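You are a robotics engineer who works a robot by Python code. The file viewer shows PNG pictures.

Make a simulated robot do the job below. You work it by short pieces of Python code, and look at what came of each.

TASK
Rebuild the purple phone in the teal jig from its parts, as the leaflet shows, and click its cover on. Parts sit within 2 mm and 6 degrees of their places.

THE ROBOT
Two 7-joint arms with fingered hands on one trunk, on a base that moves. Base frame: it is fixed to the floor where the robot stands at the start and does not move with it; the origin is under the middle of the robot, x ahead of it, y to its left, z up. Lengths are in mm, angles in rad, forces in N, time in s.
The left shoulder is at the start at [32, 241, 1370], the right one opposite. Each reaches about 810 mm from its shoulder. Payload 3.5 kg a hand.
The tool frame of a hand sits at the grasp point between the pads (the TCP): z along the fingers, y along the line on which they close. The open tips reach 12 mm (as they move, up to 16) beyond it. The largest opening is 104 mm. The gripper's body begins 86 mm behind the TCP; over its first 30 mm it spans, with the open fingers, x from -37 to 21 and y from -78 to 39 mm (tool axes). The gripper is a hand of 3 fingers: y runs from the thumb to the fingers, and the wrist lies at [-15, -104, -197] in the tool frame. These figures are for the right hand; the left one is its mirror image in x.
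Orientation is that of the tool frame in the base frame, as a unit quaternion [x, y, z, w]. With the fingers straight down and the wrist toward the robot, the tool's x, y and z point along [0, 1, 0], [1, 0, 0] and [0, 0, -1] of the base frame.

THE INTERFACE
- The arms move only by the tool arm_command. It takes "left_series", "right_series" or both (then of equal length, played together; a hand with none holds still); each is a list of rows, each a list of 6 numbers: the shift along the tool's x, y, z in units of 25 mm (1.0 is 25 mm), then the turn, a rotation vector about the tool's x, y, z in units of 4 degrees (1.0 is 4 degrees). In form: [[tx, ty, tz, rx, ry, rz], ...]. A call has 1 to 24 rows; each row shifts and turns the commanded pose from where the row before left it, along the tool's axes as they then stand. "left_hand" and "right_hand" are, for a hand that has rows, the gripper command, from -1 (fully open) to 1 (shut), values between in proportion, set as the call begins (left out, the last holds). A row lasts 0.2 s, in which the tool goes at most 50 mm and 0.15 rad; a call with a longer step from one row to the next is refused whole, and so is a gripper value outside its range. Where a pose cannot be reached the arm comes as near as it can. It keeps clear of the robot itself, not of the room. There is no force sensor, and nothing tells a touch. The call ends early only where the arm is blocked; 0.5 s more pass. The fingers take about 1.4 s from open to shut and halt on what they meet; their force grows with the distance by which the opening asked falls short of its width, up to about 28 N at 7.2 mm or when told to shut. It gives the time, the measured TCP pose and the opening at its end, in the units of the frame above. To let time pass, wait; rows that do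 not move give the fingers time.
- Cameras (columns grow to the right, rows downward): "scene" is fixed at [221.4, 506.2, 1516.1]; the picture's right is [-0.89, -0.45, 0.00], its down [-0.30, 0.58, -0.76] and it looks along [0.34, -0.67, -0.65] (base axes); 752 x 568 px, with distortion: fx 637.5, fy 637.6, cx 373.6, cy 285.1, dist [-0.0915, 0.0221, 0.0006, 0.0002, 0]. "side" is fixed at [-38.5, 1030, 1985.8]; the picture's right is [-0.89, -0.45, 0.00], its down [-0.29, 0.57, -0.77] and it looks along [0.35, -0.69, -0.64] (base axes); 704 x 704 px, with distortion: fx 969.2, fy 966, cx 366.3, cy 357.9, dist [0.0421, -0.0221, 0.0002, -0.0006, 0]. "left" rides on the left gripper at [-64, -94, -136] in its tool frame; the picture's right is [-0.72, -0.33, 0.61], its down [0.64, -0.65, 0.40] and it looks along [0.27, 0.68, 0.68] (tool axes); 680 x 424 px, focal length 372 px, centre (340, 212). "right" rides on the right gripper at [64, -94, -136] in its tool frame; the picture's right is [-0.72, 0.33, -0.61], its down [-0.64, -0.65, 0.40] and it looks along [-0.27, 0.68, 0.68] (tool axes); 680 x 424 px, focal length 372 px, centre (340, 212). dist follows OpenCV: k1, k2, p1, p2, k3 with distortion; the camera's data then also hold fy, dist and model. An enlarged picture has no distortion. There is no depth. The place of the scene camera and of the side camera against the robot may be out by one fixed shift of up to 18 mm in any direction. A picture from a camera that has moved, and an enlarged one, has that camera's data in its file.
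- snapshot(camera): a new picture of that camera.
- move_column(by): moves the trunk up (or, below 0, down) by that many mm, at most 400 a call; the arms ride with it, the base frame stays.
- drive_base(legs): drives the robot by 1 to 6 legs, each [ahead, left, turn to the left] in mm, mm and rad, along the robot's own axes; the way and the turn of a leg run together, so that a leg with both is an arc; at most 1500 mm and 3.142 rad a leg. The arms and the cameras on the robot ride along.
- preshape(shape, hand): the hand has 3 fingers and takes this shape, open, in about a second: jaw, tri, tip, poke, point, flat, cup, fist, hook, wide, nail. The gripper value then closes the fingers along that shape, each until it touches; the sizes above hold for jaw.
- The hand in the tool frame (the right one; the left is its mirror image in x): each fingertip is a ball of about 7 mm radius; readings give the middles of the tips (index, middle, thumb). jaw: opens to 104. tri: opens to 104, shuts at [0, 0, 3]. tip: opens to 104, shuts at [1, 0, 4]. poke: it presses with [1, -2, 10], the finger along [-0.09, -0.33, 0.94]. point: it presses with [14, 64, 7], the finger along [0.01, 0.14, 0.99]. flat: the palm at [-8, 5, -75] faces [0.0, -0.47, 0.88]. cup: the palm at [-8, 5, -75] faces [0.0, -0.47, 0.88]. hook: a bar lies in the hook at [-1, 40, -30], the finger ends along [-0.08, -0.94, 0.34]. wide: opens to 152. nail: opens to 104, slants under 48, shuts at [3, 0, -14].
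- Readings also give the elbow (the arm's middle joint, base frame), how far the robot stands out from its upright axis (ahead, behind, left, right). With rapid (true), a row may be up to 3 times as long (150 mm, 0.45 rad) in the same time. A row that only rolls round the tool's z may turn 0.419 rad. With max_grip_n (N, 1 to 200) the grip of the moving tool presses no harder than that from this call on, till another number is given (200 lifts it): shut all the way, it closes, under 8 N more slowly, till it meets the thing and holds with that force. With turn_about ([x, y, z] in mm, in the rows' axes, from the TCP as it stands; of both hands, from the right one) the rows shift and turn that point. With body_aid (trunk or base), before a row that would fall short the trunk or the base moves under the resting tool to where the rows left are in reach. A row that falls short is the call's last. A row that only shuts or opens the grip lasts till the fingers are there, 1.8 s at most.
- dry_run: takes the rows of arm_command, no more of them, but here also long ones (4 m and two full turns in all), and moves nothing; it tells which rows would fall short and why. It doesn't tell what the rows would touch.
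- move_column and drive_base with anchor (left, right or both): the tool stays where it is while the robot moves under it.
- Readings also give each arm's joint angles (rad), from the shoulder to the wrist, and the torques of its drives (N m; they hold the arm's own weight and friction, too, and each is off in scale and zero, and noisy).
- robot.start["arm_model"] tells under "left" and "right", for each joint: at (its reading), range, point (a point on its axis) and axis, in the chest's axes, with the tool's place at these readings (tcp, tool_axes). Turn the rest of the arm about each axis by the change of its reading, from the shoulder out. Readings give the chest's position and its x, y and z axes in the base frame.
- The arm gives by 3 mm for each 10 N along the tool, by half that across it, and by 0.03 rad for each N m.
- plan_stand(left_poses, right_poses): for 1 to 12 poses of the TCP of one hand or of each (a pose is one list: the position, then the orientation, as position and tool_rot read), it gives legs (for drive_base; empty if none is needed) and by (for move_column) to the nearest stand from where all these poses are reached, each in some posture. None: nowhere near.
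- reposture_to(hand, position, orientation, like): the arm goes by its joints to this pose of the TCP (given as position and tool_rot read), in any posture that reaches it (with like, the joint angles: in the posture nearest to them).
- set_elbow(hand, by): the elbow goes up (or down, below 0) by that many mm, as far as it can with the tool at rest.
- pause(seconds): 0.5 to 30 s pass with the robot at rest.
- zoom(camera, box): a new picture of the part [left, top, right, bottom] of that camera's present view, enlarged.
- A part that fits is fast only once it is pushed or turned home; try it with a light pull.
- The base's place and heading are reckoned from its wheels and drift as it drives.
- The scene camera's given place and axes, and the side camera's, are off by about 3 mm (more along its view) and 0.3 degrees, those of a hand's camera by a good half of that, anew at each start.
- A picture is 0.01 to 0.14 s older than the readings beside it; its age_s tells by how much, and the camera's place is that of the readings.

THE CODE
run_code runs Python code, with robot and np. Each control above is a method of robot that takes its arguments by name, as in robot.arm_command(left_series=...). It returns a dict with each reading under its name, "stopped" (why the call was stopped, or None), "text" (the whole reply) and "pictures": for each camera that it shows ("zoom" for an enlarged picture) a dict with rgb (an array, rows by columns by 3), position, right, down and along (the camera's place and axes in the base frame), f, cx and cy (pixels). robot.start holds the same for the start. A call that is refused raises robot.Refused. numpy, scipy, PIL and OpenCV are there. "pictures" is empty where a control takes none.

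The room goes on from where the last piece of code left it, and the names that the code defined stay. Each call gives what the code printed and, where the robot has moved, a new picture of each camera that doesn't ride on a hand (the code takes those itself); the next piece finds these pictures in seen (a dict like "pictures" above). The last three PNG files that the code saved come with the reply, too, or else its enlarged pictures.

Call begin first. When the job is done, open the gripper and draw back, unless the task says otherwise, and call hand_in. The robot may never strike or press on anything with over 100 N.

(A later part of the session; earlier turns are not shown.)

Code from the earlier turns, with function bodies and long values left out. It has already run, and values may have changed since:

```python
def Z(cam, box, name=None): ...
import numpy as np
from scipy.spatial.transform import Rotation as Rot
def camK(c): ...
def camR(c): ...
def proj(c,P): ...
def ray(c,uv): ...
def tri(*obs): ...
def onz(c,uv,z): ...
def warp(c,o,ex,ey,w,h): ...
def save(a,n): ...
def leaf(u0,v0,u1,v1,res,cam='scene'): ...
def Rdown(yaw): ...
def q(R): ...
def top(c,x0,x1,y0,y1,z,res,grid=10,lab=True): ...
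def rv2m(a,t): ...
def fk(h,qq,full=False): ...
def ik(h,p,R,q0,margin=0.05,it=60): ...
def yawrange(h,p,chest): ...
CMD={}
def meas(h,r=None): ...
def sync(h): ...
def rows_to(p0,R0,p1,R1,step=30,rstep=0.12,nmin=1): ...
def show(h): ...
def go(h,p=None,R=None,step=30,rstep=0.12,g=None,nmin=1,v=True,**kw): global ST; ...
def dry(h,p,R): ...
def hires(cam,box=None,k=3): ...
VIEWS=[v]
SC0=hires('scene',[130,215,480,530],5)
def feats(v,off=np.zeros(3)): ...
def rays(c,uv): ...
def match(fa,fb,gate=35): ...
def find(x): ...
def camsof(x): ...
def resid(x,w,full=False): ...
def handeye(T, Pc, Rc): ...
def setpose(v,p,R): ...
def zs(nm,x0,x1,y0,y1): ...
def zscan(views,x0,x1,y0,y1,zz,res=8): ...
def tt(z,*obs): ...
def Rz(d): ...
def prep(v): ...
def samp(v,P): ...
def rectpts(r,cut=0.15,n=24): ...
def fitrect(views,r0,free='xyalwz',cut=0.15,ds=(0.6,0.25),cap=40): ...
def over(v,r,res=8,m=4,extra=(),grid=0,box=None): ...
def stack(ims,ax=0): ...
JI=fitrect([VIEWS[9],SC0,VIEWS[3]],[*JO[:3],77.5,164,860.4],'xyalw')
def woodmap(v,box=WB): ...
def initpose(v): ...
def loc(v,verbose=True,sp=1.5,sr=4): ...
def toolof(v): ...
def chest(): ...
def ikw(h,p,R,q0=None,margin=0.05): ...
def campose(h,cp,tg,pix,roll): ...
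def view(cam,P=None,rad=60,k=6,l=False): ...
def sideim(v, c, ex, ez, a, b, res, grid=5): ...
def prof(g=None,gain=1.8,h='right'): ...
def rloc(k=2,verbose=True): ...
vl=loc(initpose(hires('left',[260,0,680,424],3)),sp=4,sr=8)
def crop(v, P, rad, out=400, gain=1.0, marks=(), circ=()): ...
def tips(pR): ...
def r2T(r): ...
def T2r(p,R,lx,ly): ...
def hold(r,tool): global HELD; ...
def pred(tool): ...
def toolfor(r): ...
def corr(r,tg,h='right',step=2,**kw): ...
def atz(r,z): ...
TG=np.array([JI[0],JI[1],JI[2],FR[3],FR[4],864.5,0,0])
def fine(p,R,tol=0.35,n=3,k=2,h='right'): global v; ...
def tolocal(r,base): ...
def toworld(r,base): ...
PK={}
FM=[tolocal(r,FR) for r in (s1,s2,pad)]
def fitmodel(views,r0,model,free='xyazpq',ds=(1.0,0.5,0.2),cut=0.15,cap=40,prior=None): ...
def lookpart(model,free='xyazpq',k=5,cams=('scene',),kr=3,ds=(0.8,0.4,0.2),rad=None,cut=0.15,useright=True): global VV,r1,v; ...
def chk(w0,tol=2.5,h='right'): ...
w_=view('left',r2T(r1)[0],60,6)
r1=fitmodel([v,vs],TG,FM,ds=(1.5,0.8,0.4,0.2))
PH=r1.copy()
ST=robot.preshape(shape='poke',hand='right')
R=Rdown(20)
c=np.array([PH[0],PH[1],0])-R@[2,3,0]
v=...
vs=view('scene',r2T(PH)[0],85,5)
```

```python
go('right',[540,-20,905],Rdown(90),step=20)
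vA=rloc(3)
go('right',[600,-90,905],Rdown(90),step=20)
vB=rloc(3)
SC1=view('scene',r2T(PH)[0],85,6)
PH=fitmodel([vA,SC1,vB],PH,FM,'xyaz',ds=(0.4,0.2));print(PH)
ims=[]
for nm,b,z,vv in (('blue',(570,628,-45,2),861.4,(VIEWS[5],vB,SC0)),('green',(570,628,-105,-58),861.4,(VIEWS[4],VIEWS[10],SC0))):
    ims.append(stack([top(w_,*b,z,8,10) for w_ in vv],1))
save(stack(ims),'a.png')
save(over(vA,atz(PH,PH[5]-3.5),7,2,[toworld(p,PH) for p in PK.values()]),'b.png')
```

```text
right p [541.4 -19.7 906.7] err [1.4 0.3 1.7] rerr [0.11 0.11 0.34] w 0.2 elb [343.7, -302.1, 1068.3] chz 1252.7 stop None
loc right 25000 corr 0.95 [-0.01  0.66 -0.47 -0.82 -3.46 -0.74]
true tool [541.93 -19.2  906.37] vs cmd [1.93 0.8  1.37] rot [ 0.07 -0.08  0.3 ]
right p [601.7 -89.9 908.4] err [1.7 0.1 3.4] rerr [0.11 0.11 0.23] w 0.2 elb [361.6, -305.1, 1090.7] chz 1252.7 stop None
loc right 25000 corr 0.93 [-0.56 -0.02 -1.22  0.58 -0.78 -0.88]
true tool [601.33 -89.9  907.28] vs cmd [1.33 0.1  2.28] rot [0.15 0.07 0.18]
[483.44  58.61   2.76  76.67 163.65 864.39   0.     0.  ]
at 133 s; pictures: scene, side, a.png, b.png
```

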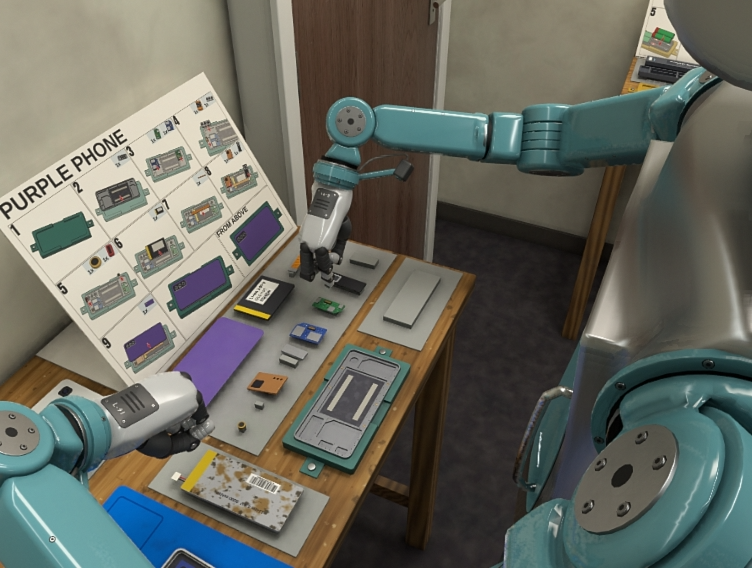

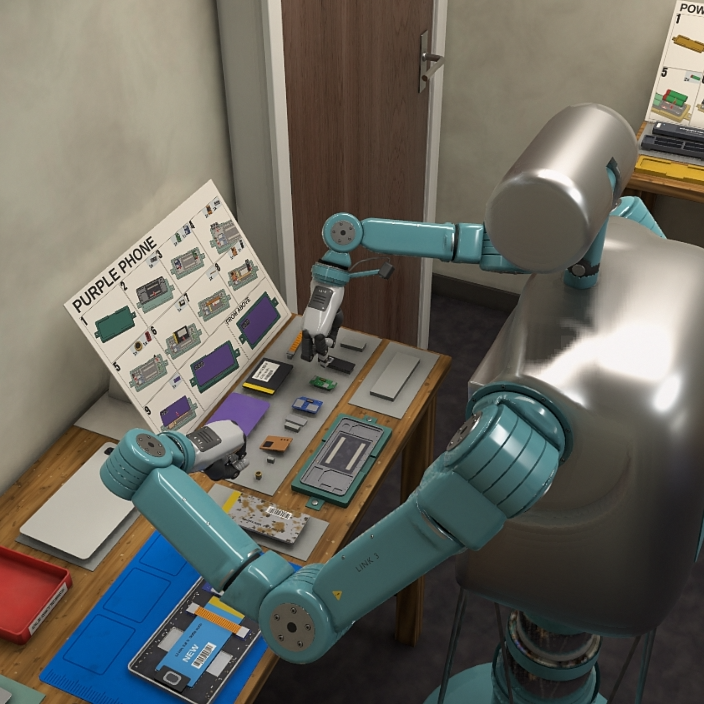

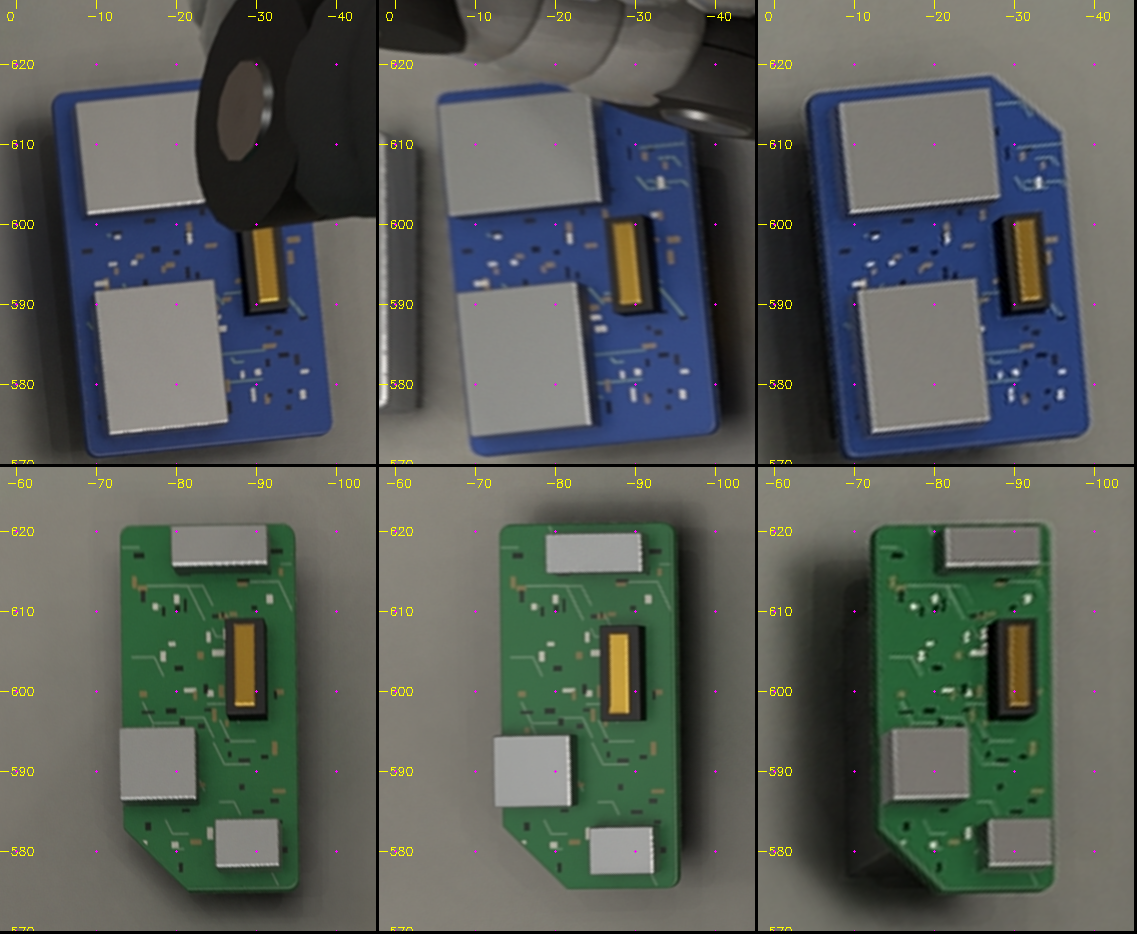

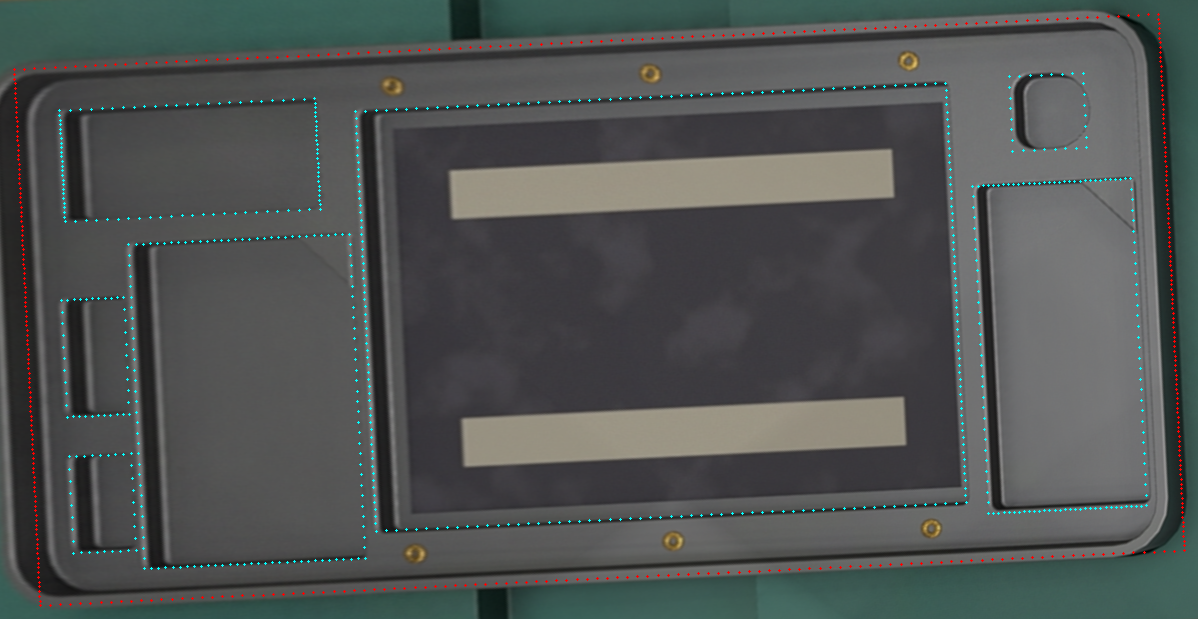

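```python
PK['green'][[0,3]]=-8.05,46.3
Vb=[VIEWS[5],vB,SC0,VIEWS[10]];Vg=[VIEWS[4],VIEWS[10],SC0,VIEWS[1]]
BL_=fitrect(Vb,[595.3,-22.3,5.8,45.5,30.6,861.4],'xyalw',ds=(0.4,0.2),cut=0.25);GR_=fitrect(Vg,[598,-84.1,0.4,45.5,21.8,861.4],'xyalw',ds=(0.4,0.2),cut=0.3)
print(BL_,GR_)
bm=[fitrect(Vb,r,'xyalwz',ds=(0.6,0.3,0.15)) for r in ([608.9,-17.3,5.8,14,18.5,863],[583.3,-17.8,5.8,17.8,14.5,863],[595.2,-30.5,5.8,10,2.3,862.8])]
gm=[fitrect(Vg,r,'xyalwz',ds=(0.6,0.3,0.15)) for r in ([617.3,-85.5,0.4,4.8,11.8,863],[590.3,-77.7,0.4,8.7,9.2,863],[580.3,-88.8,0.4,5.5,7.6,863],[602.5,-88.5,0.4,10,2.3,862.8])]
BM=[tolocal(r,BL_) for r in bm];GR_[2]+=180;GM=[tolocal(r,GR_) for r in gm]
print(np.array(BM),np.array(GM))
def selfrect(r): return np.array([0,0,0,r[3],r[4],0,0,0])
BM.append(selfrect(BL_));GM.append(selfrect(GR_))
save(stack([over(VIEWS[10],BL_,8,3,bm),over(SC0,BL_,8,3,bm),over(VIEWS[10],GR_,8,3,gm),over(SC0,GR_,8,3,gm)],1),'a.png')
def jac(h):
    c,A=chest();pp,RR,P,Ax=fk(h,np.array(ST[h+'_joint angles']),True)
    return np.cross(Ax,pp-P)@A.T/1000
def force(h,t0):
    return -np.linalg.lstsq(jac(h)[:6],(np.array(ST[h+'_joint torques'])-t0)[:6],rcond=None)[0]
go('right',[496,-163,900],Rdown(90),step=20)
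ST=robot.preshape(shape='nail',hand='right')
go('right',g=0.55,nmin=6)
go('right',[496,-163,862],step=8);t0=np.array(ST['right_joint torques'])
for z in (858,856,854,852.5):
    go('right',[496,-163,z],step=2,v=False);v=rloc(2,False)
    print(z,toolof(v)[0],ST['right_position'],ST['right_fingertips'],force('right',t0))
go('right',[496,-163,900],step=10)
for yw in (-90,180): print(yw,ikw('right',[598,-84,856],Rdown(yw)))
```

```text
[595.15 -22.18   5.88  45.72  30.97 861.4 ] [597.99 -84.03   0.62  45.62  21.88 861.4 ]
[[ 13.62   3.9   -0.06  13.87  18.87   1.52   0.     0.  ]
 [-11.84   5.95   0.1   17.82  14.84   1.51   0.     0.  ]
 [ -1.44  -8.03  -0.19   9.91   2.45   1.62   0.     0.  ]] [[ -19.09    1.92 -179.63    4.78   11.82    1.53    0.      0.  ]
 [   7.85   -5.97 -179.55    8.83    9.36    1.59    0.      0.  ]
 [  17.8     4.9  -178.33    5.82    7.92    1.57    0.      0.  ]
 [  -4.13    4.96  179.86    9.98    2.39    1.71    0.      0.  ]]
right p [ 498.9 -162.1  901.1] err [2.9 0.9 1.1] rerr [ 0.11 -0.    0.23] w 0.2 elb [263.3, -393.7, 1105.8] chz 1253.2 stop None
right p [ 498.7 -162.   900.9] err [2.7 1.  0.9] rerr [0.11 0.11 0.23] w 23.8 elb [263.3, -393.7, 1105.8] chz 1253.2 stop None
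right p [ 496.6 -163.1  864. ] err [ 0.6 -0.1  2. ] rerr [0.11 0.11 0.23] w 23.8 elb [259.5, -384.6, 1092.7] chz 1253.2 stop None
858 [ 497.1  -162.26  860.03] [496.3, -163.3, 859.0] [[1.8, 18.5, -13.6], [-8.7, -3.5, -47.1], [1.6, -20.3, -15.4]] [-0.93 -0.7   1.62]
856 [ 497.89 -161.84  858.84] [498.3, -163.0, 857.3] [[1.8, 18.5, -13.6], [-8.7, -3.5, -47.1], [1.6, -20.3, -15.4]] [-1.73 -0.29  0.52]
854 [ 498.04 -161.87  856.72] [497.8, -163.0, 857.1] [[1.8, 18.5, -13.6], [-8.7, -3.5, -47.1], [1.6, -20.3, -15.4]] [-1.18 -0.73  1.43]
852.5 [ 497.74 -160.98  855.26] [496.6, -160.8, 855.5] [[1.8, 18.5, -13.6], [-8.7, -3.5, -47.1], [1.6, -20.3, -15.4]] [-0.03 -0.78  1.84]
right p [ 496.2 -162.3  902.1] err [0.2 0.7 2.1] rerr [-0.   -0.23  0.11] w 23.0 elb [261.6, -393.2, 1105.9] chz 1253.2 stop None
-90 (array([ 1.8 ,  0.05, -2.52,  1.67,  1.45, -1.26, -2.95]), False, array([[ 151.53,  -83.94, 1251.35],
       [ 151.74, -150.94, 1251.35],
       [ 241.34, -154.84, 1263.28],
       [ 454.23, -147.04, 1268.29],
       [ 485.49,  -94.19, 1197.63],
       [ 490.9 ,   16.93, 1044.44],
       [ 500.07,  -15.31, 1000.79]]))
180 (array([ 1.29, -0.05, -1.28,  0.2 ,  1.35, -1.88, -2.89]), False, array([[ 151.53,  -83.94, 1251.35],
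       [ 151.74, -150.94, 1251.35],
       [ 235.9 , -146.58, 1218.42],
       [ 434.13, -108.86, 1149.93],
       [ 520.01, -114.58, 1113.12],
       [ 695.03,  -70.  , 1056.33],
       [ 662.49,  -69.93, 1011.94]]))
at 144 s; pictures: scene, side, a.png
```

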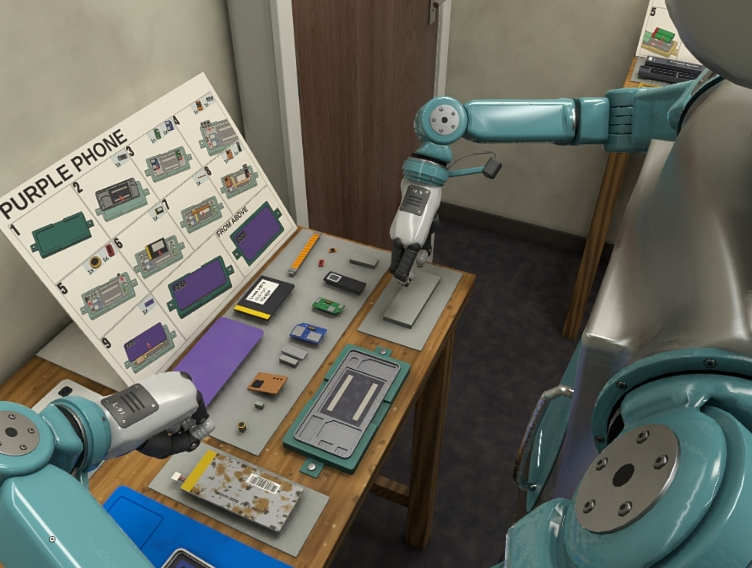

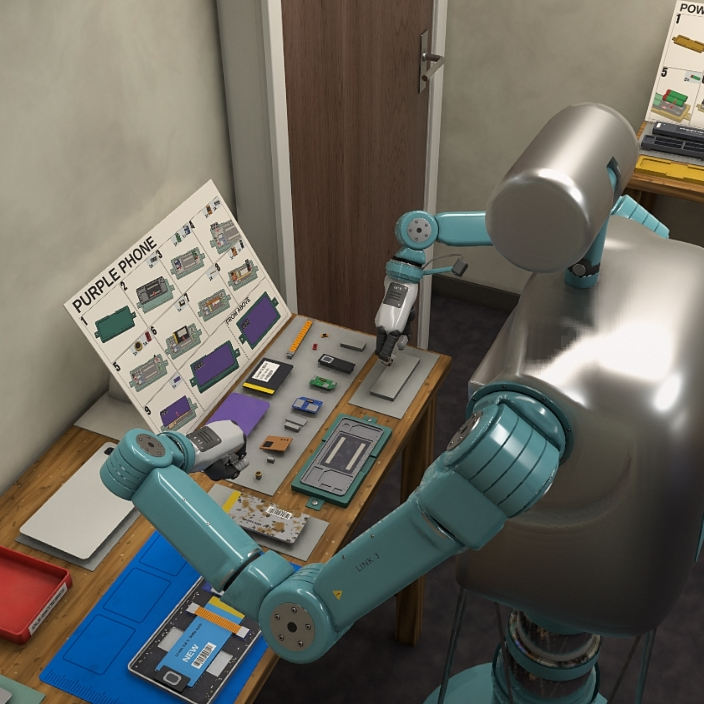

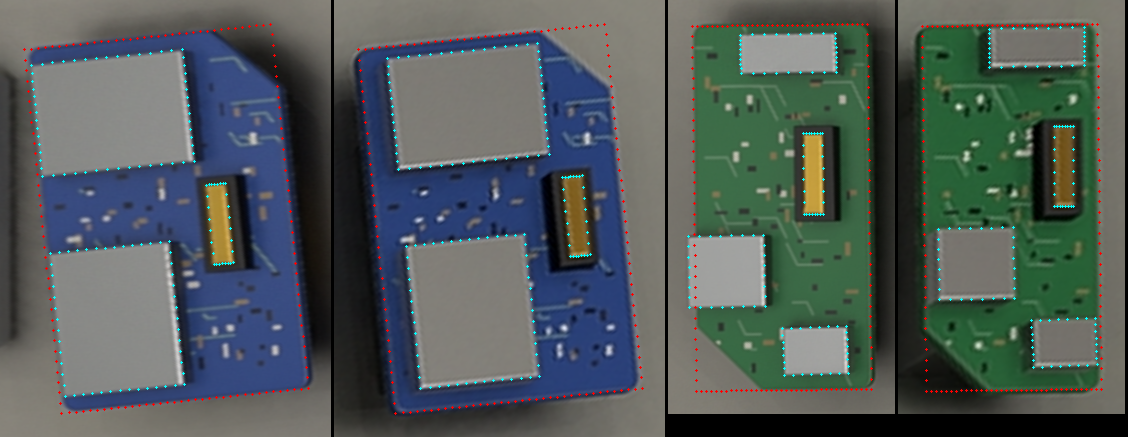

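```python
GM=[np.r_[m[:2],(m[2]+90)%180-90,m[3:]] for m in GM]
go('right',[496,-125,890],Rdown(10),step=20)
go('right',[496,-125,857],step=8);t0=np.array(ST['right_joint torques'])
for z in (854,852.5,851,849.5):
    go('right',[496,-125,z],step=2,v=False);v=rloc(2,False)
    print(z,toolof(v)[0],np.degrees(Rot.from_matrix(toolof(v)[1]@Rdown(10).T).as_rotvec()),ST['right_fingertips'],force('right',t0))
vl=loc(initpose(hires('left',[260,0,680,424],3)),sp=4,sr=8)
def lview(P,rad,k=6):
    w_=view('left',P,rad,k);setpose(w_,vl['position'],camR(vl));return w_
P=np.array([496,-125,862.])
save(stack([crop(lview(P,35),P,35,550,1.6),crop(view('scene',P,35),P,35,550,1.6)],1),'a.png')
go('right',[496,-125,890],step=10)
```

```text
right p [ 494.8 -124.3  892.2] err [-1.2  0.7  2.2] rerr [-0.06 -0.25 -0.1 ] w 23.0 elb [214.8, -362.6, 1046.5] chz 1253.3 stop None
right p [ 497.2 -125.8  858.5] err [ 1.2 -0.8  1.5] rerr [-0.13 -0.34  0.14] w 23.0 elb [204.6, -360.7, 1038.5] chz 1253.3 stop None
854 [ 497.25 -125.21  856.85] [-0.02 -0.22  0.06] [[2.1, 19.6, -13.4], [-8.7, -3.5, -47.1], [1.6, -20.3, -15.4]] [-1.28 -1.46  1.7 ]
852.5 [ 497.53 -125.23  855.79] [-0.01 -0.21  0.09] [[3.2, 18.5, -14.1], [-8.7, -3.5, -47.1], [1.6, -20.3, -15.4]] [-0.25 -1.49  1.8 ]
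851 [ 497.92 -125.25  855.28] [-0.01 -0.36  0.11] [[1.6, 17.6, -13.9], [-8.7, -3.5, -47.1], [1.6, -20.3, -15.4]] [ 0.21 -1.36  3.44]
849.5 [ 497.59 -124.93  854.82] [-0.07 -0.36  0.09] [[1.6, 18.7, -14.1], [-8.7, -3.5, -47.1], [1.6, -20.3, -15.4]] [ 0.86 -1.7   3.79]
loc left 25000 corr 0.84 [ 0.85 -2.99 -4.63 -0.89  2.55  1.41]
right p [ 497.1 -125.3  891.2] err [ 1.1 -0.3  1.2] rerr [-0.22 -0.26  0.14] w 23.0 elb [214.3, -365.3, 1045.1] chz 1253.3 stop None
at 152 s; pictures: scene, side, a.png
```

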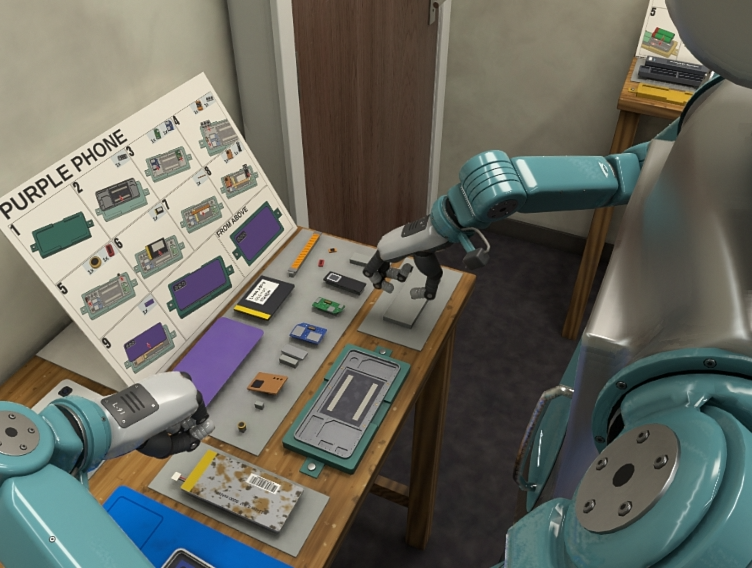

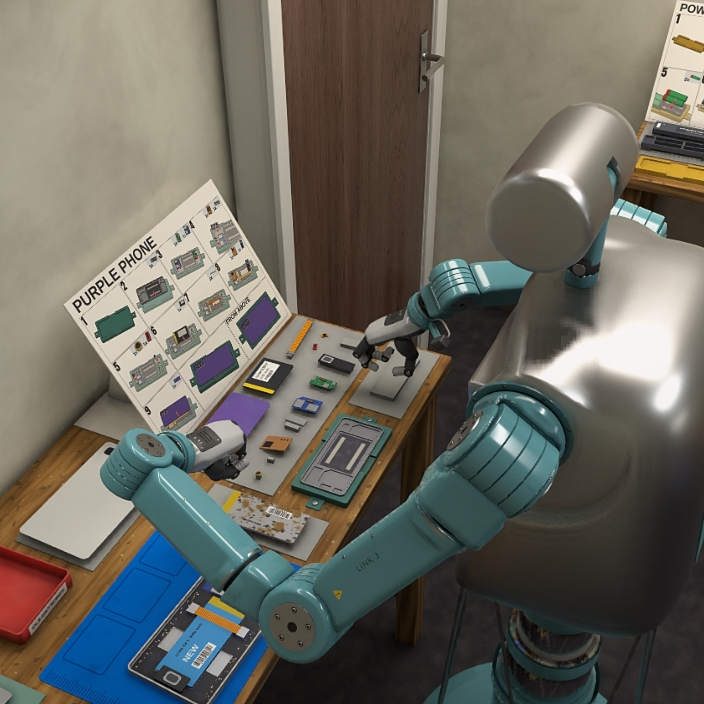

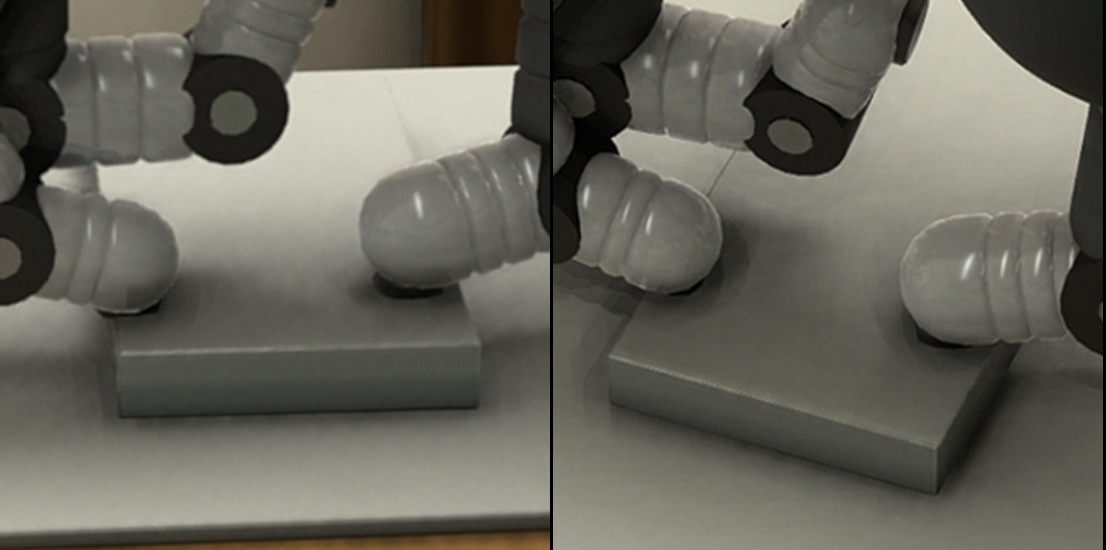

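```python
def Rx(d): return Rot.from_euler('x',d,degrees=True).as_matrix()
def nailpose(c,yaw,tilt=-2.2,off=(2.2,-2.1,-6.0)):
    R=Rdown(yaw)@Rx(tilt);return np.array(c,float)-R@np.array(off),R
for yw in (140,150,160,170): 
    qq=np.array(ST['right_joint angles'])
    for y_ in range(10,yw+1,10): qq,ok,P=ikw('right',[496,-140,856],Rdown(y_),qq)
    print(yw,ok,qq,P[3])
pg,R=nailpose([GR_[0],GR_[1],860.7],90.6)
go('right',pg+[0,0,35],R,step=20,g=0.5)
go('right',pg+[0,0,8],R,step=6)
fine(pg+[0,0,7],R,n=2)
go('right',CMD['right'][0]+[0,0,-6.5],step=2)
fine(pg,R,n=4,tol=0.3)
def both(P,rad=30,out=500,gain=1.6,cams=('right','scene')):
    ims=[]
    for c in cams:
        if c=='right': w_=view('right',P,rad,3);setpose(w_,v['position'],camR(v))
        elif c=='left': w_=lview(P,rad)
        else: w_=view(c,P,rad)
        ims.append(crop(w_,P,rad,out,gain))
    save(stack(ims,1),'a.png')
print(ST['right_fingertips']);both(r2T(GR_)[0])
```

```text
140 True [ 0.93  0.71 -1.07  1.41  1.67 -1.65 -1.86] [ 343.32 -328.37 1097.68]
150 True [ 0.97  0.67 -1.11  1.37  1.64 -1.73 -1.99] [ 354.58 -316.75 1099.16]
160 True [ 1.    0.63 -1.16  1.35  1.61 -1.8  -2.12] [ 364.28 -305.91 1101.  ]
170 True [ 1.03  0.59 -1.2   1.33  1.57 -1.86 -2.25] [ 372.39 -296.24 1103.03]
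right p [600.7 -80.5 891.9] err [0.54 1.18 2.11] rerr [ 0.09 -0.13  0.31] w 24.4 elb [357.1, -298.1, 1088.0] chz 1253.3 stop None
right p [600.9 -79.9 864.1] err [0.74 1.78 1.31] rerr [ 0.09 -0.13  0.09] w 24.4 elb [357.4, -290.8, 1077.3] chz 1253.3 stop None
fine err [-1.14 -1.83 -3.  ] [-0.14  0.11 -0.07]
fine err [-0.93  0.24 -0.15] [ 0.11 -0.27 -0.06]
right p [599.8 -82.4 854.8] err [0.78 1.11 1.51] rerr [-0.    0.11  0.16] w 24.4 elb [353.3, -288.6, 1076.6] chz 1253.3 stop None
fine err [-0.18  0.52 -0.61] [ 0.1  -0.28 -0.06]
fine err [-0.33  0.28 -0.37] [-0.15  0.09 -0.09]
fine err [ 0.16 -0.52  0.46] [-0.13  0.16 -0.06]
fine err [-0.18  0.19 -0.46] [0.32 0.04 0.34]
[[2.9, 20.1, -12.8], [-8.7, -3.5, -47.1], [1.6, -20.8, -13.5]]
at 159 s; pictures: scene, side, a.png
```

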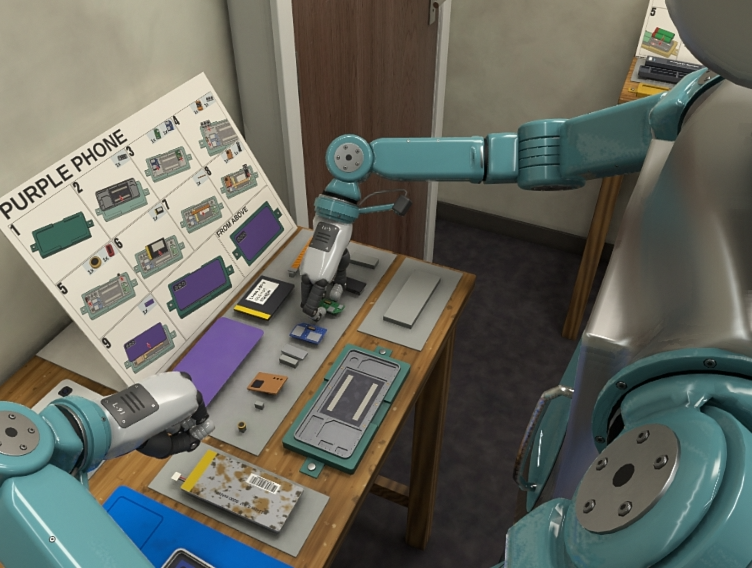

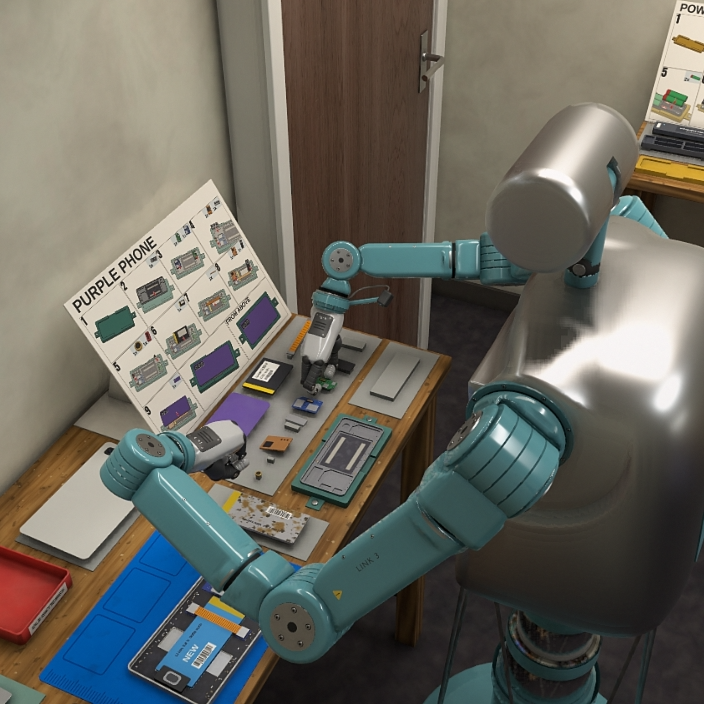

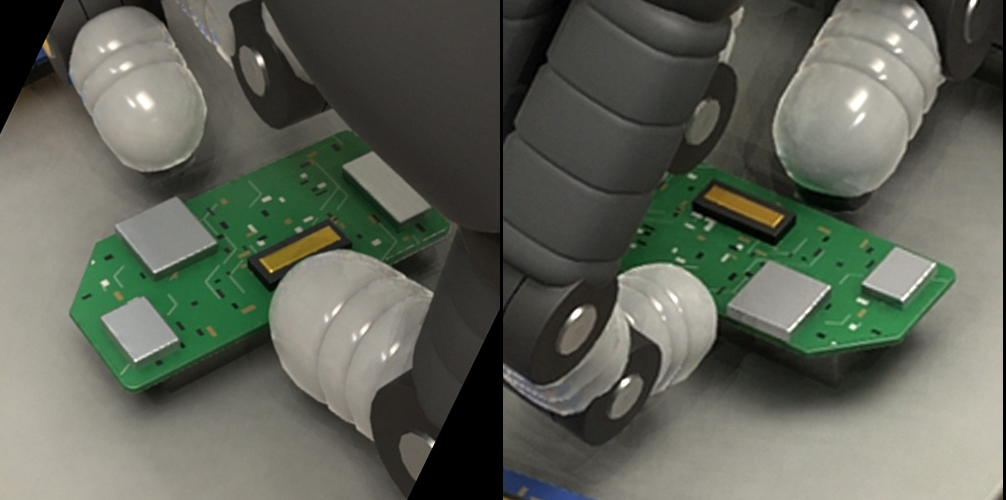

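```python
go('right',g=1,nmin=2,max_grip_n=5);print(ST['right_fingertips'])
hold(GR_,toolof(v))
r1=lookpart(GM,k=6,cut=0.25)
both(r2T(GR_)[0])
```

```text
right p [600.  -81.4 854.1] err [1.32 1.84 1.34] rerr [-0.05 -0.08 -0.1 ] w 16.3 elb [354.3, -292.3, 1073.2] chz 1253.3 stop None
[[3.2, 14.9, -14.3], [-8.8, -3.6, -52.8], [2.0, -16.2, -15.1]]
held at [ 2.36 -1.95 -6.22]
loc right 25000 corr 0.93 [ 0.49 -0.88  1.22  2.54  0.1   1.38]
true tool [600.34 -81.85 855.57] vs cmd [1.66 1.38 2.8 ] rot [ 0.1  -0.08 -0.02]
pred [ 597.99  -84.03 -179.33   45.62   21.88  861.72    0.1     0.04]
fit  [ 597.51  -82.91 -181.18   45.62   21.88  861.42   -0.07   -0.19]
at 161 s; pictures: scene, side, a.png
```

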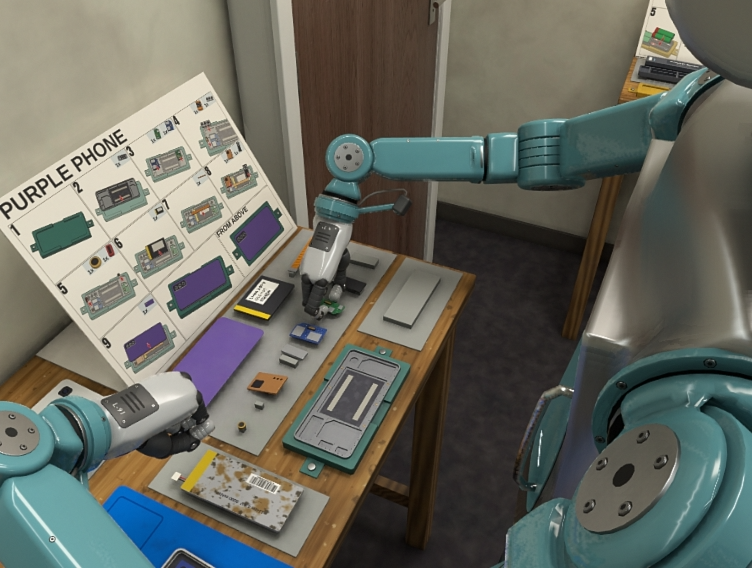

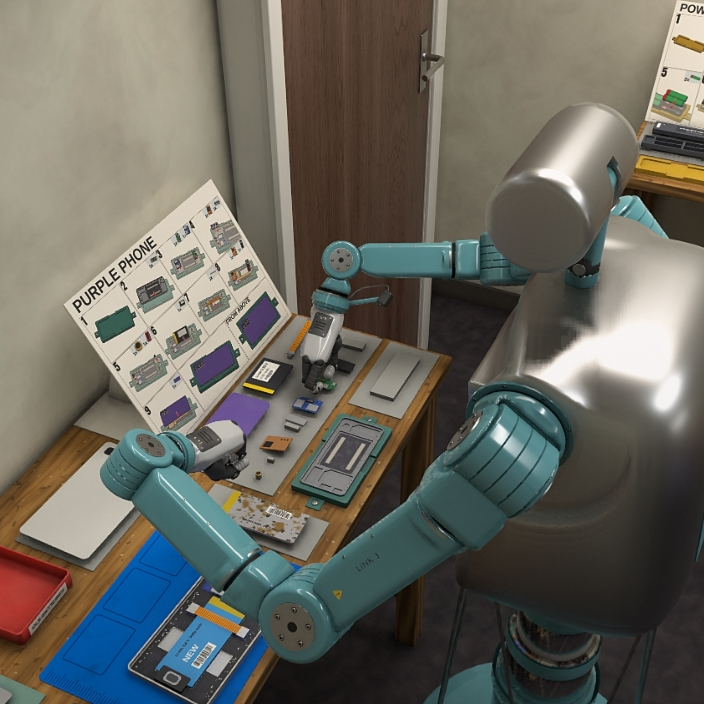

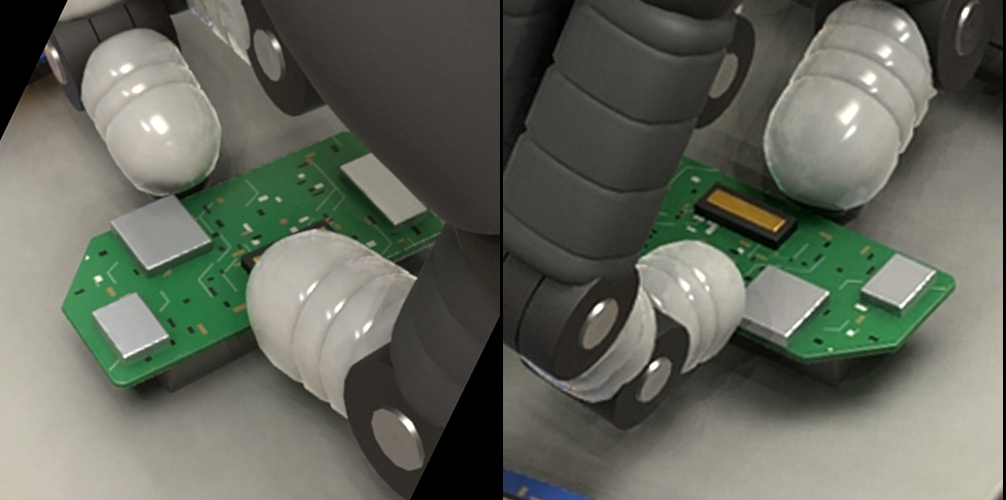

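```python
hold(r1,toolof(v))
go('right',CMD['right'][0]+[0,0,7],step=2);chk(16.3)
r1=lookpart(GM,k=6,cut=0.25);hold(r1,toolof(v))
save(stack([over(w_,r1,8,5,[toworld(m,r1) for m in GM]) for w_ in VV],1),'a.png')
```

```text
held at [ 2.83 -0.84 -5.88]
right p [600.2 -82.8 861.4] err [1.52 0.44 1.64] rerr [ 0.07 -0.08  0.01] w 16.1 elb [353.0, -290.8, 1078.0] chz 1253.3 stop None
loc right 25000 corr 0.92 [ 0.48  1.39  0.27 -1.11 -0.01  0.09]
true tool [600.68 -81.55 861.56] vs cmd [2.   1.69 1.8 ] rot [ 0.   -0.09  0.02]
pred [597.85 -82.6  178.86  45.62  21.88 867.41  -0.17  -0.2 ]
fit  [597.87 -82.34 178.92  45.62  21.88 866.96  -0.94  -1.91]
held at [ 2.81 -0.6  -5.43]
at 162 s; pictures: scene, side, a.png
```

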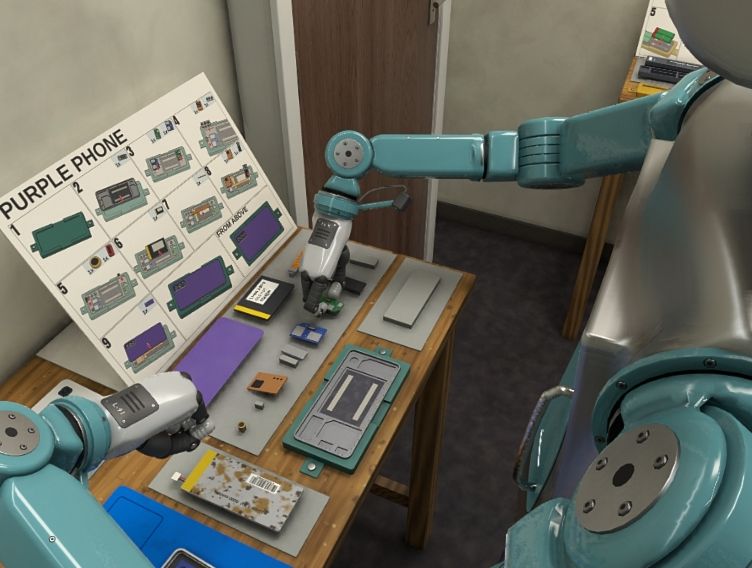

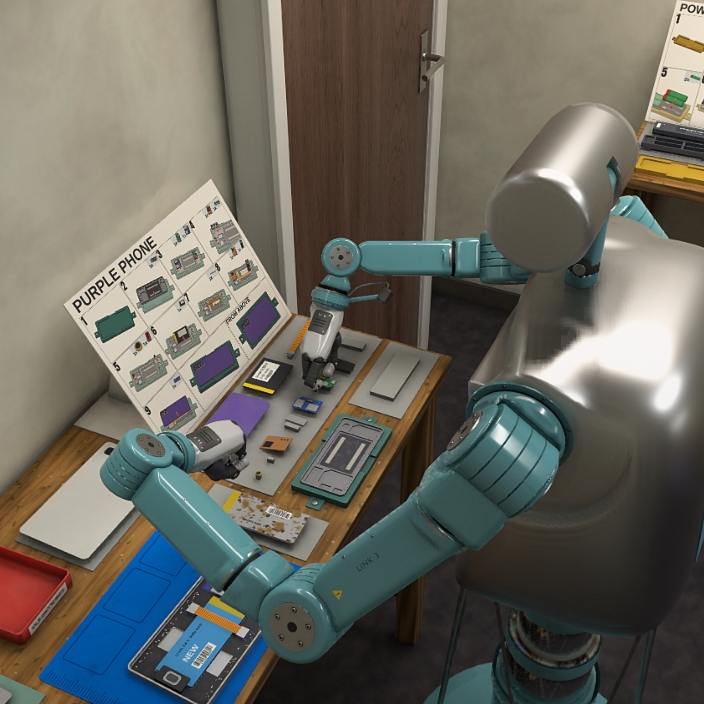

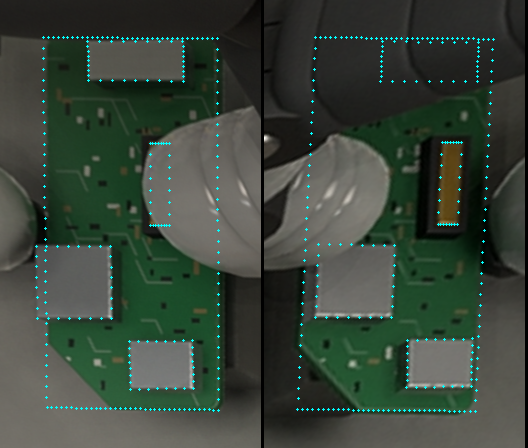

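```python
T1=np.array([496,-150,69,GR_[3],GR_[4],861.5,0,0])
go('right',CMD['right'][0]+[0,0,8],step=3);chk(16.1)
p_,R_=toolfor(atz(T1,875))
go('right',p_,None,step=12);chk(16.1)
go('right',p_,R_,rstep=0.08);chk(16.1)
go('right',*toolfor(atz(T1,864)),step=3);chk(16.1)
r1=lookpart(GM,k=6,cut=0.25,cams=('scene','left'));hold(r1,toolof(v))
both(r2T(r1)[0],30,400,cams=('right','scene','left'))
```

```text
right p [600.5 -81.5 869. ] err [1.82 1.74 1.24] rerr [ 0.07 -0.2  -0.1 ] w 16.1 elb [354.8, -295.0, 1077.9] chz 1253.3 stop None
right p [ 496.7 -152.8  872.3] err [ 0.77 -0.03  2.78] rerr [ 0.18 -0.2  -0.1 ] w 16.0 elb [262.9, -387.9, 1093.3] chz 1251.9 stop None
right p [ 497.  -153.3  871.5] err [ 1.07 -0.53  1.98] rerr [-0.   -0.45 -0.03] w 16.0 elb [179.6, -317.0, 1002.1] chz 1252.2 stop None
right p [ 497.  -153.4  861.1] err [ 1.07 -0.63  2.58] rerr [-0.23 -0.33 -0.04] w 16.0 elb [177.4, -316.7, 999.2] chz 1252.2 stop None
loc right 13988 corr 0.97 [-0.65 -0.19  0.97  3.55  0.85  0.98]
true tool [ 496.33 -153.05  861.67] vs cmd [ 0.39 -0.29  3.16] rot [-0.03 -0.28  0.02]
pred [ 496.36 -150.28   69.02   45.62   21.88  867.15   -0.03   -0.28]
fit  [ 496.08 -150.15   68.37   45.62   21.88  867.21   -1.06    0.85]
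held at [ 2.83 -0.91 -5.5 ]
at 172 s; pictures: scene, side, a.png
```

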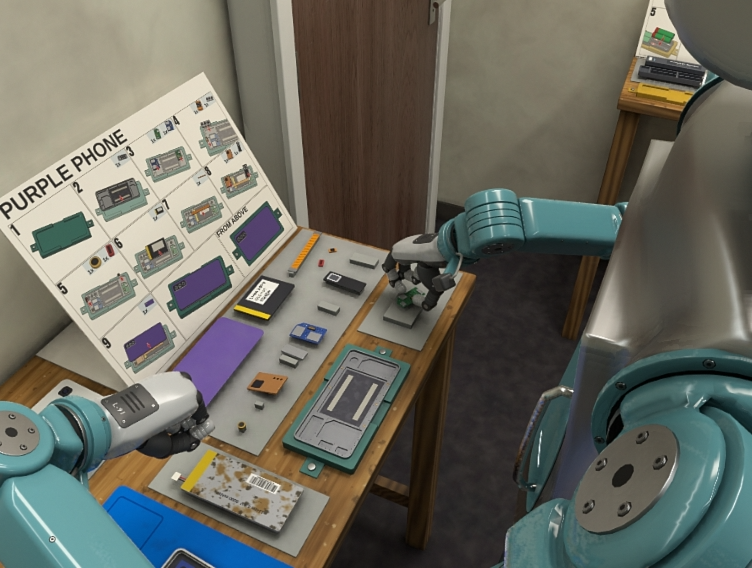

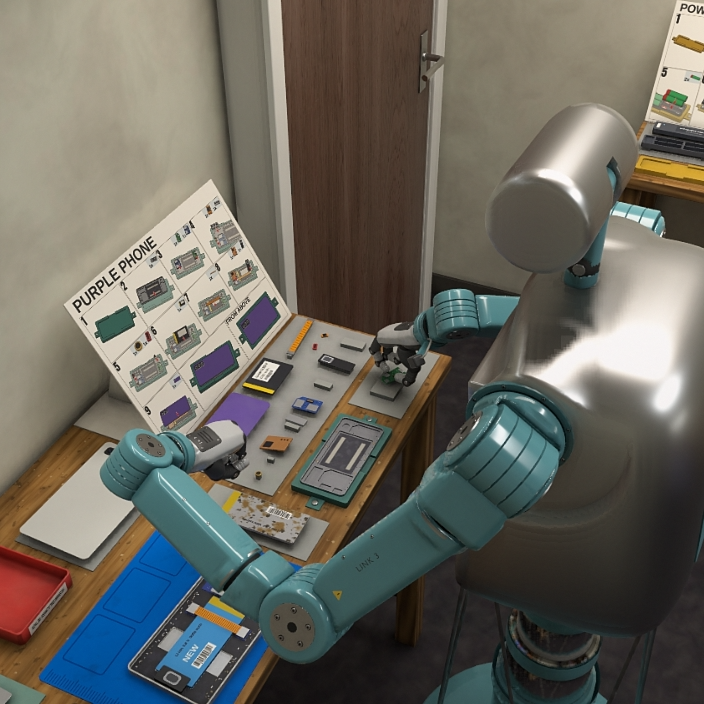

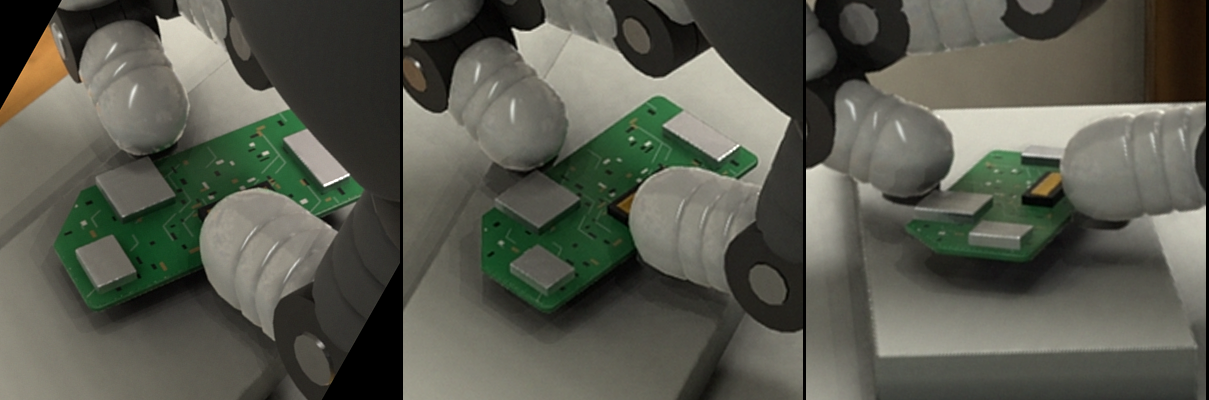

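```python
rb=r1.copy()
go('right',g=0.5,nmin=3)
go('right',CMD['right'][0]+[0,0,15],step=5)
v=rloc(3);vs=view('scene',r2T(T1)[0],30)
r0=atz(rb,861.4);r0[6:]=0
r1=fitmodel([v,vs],r0,GM,'xyaz',ds=(1.5,0.8,0.4,0.2),cut=0.25);print(rb,'\n',r1)
save(stack([over(w_,r1,8,5,[toworld(m,r1) for m in GM]) for w_ in (v,vs)],1),'a.png')
```

```text
right p [ 497.1 -153.4  861.4] err [ 1.17 -0.63  2.88] rerr [-0.17 -0.42  0.12] w 25.7 elb [177.4, -316.7, 999.2] chz 1252.2 stop None
right p [ 496.9 -153.2  877.2] err [ 0.97 -0.43  3.68] rerr [ 0.02 -0.29 -0.03] w 26.0 elb [180.4, -317.1, 999.9] chz 1252.2 stop None
loc right 13771 corr 0.97 [-0.64  0.16 -0.3   0.26 -0.22  2.15]
true tool [ 496.48 -152.85  876.9 ] vs cmd [ 0.55 -0.08  3.38] rot [ 0.04 -0.3   0.09]
[ 496.08 -150.15   68.37   45.62   21.88  867.21   -1.06    0.85] 
 [ 496.13 -150.74   69.69   45.62   21.88  861.39    0.      0.  ]
at 174 s; pictures: scene, side, a.png
```

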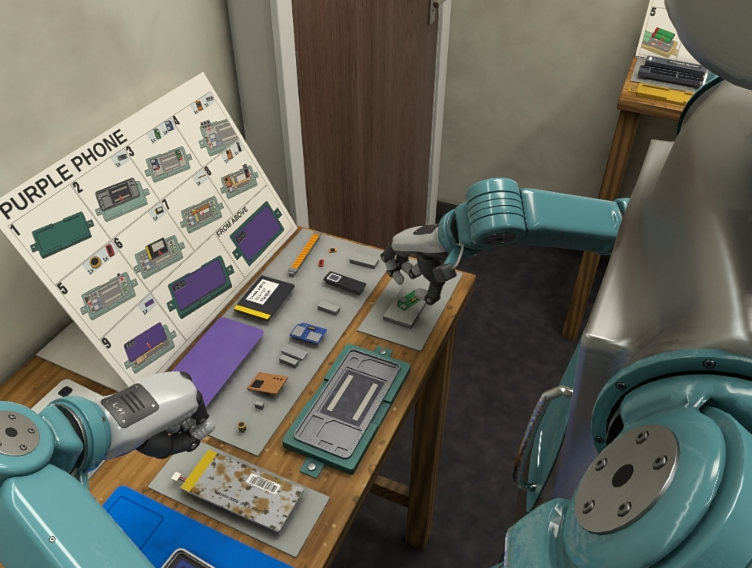

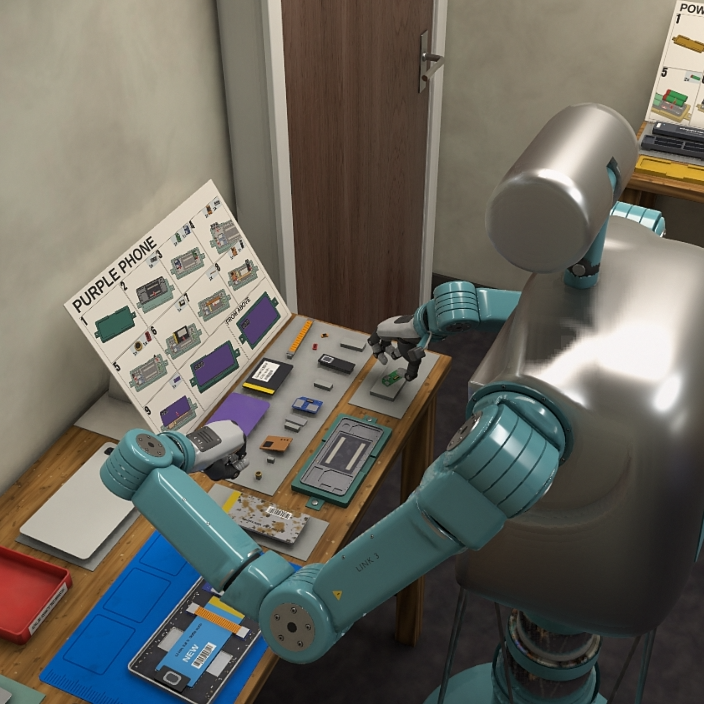

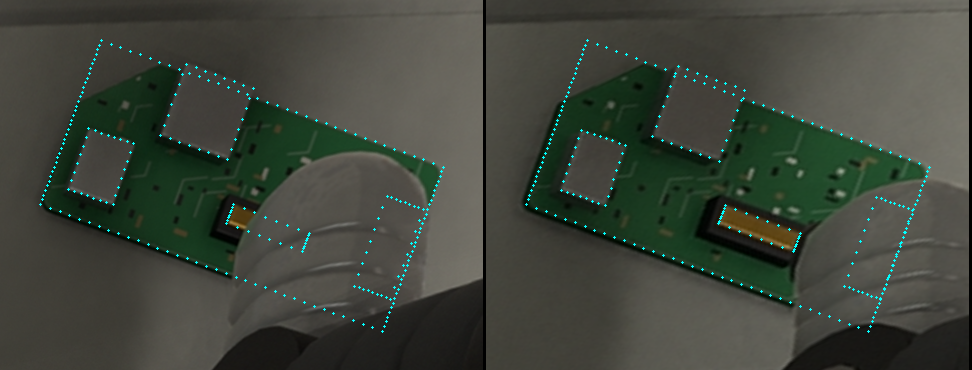

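```python
GR2=r1.copy()
def approach(c,yaw,g,tilt=-2.2,off=(2.7,-1.0,-5.0),up=25,n=4,tol=0.3):
    # c: centre of the pinch at the level of the nails' undersides
    global pg,R
    pg,R=nailpose(c,yaw,tilt,off)
    go('right',pg+[0,0,up],R,step=20,g=g,v=False)
    go('right',pg+[0,0,7],R,step=6,v=False)
    fine(pg+[0,0,7],R,n=2)
    go('right',CMD['right'][0]+[0,0,-6.2],step=2,v=False)
    fine(pg,R,n=n,tol=tol)
    show('right');print(ST['right_fingertips'])
go('right',[496,-150,890],Rdown(60),step=10,v=False)
go('right',[496,-150,890],Rdown(161),step=10)
approach([GR2[0],GR2[1],860.35],GR2[2]+91.8,0.5)
both(r2T(GR2)[0],30,400,cams=('right','scene','left'))
```

```text
right p [ 496.8 -150.1  894.6] err [ 0.8 -0.1  4.6] rerr [-0.16  0.03 -0.12] w 26.0 elb [368.2, -319.8, 1121.2] chz 1252.2 stop None
fine err [-1.49 -0.42 -3.46] [-0.01 -0.05 -0.01]
fine err [ 0.08  0.18 -0.61] [-0.11  0.3   0.08]
fine err [-0.04  0.24 -1.04] [-0.01  0.04  0.08]
fine err [ 0.02 -0.71 -0.79] [0.01 0.13 0.03]
fine err [-0.25 -0.36 -0.26] [-0.03 -0.01  0.03]
fine err [-0.21  0.21 -0.02] [ 0.07  0.38 -0.12]
right p [ 495.9 -149.6  855.4] err [ 1.81 -0.55  4.76] rerr [ 0.13 -0.35 -0.02] w 27.3 elb [369.9, -305.4, 1112.7] chz 1252.4 stop None
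[[1.9, 20.2, -14.1], [-8.6, -3.8, -46.8], [1.6, -21.3, -16.3]]
at 185 s; pictures: scene, side, a.png
```

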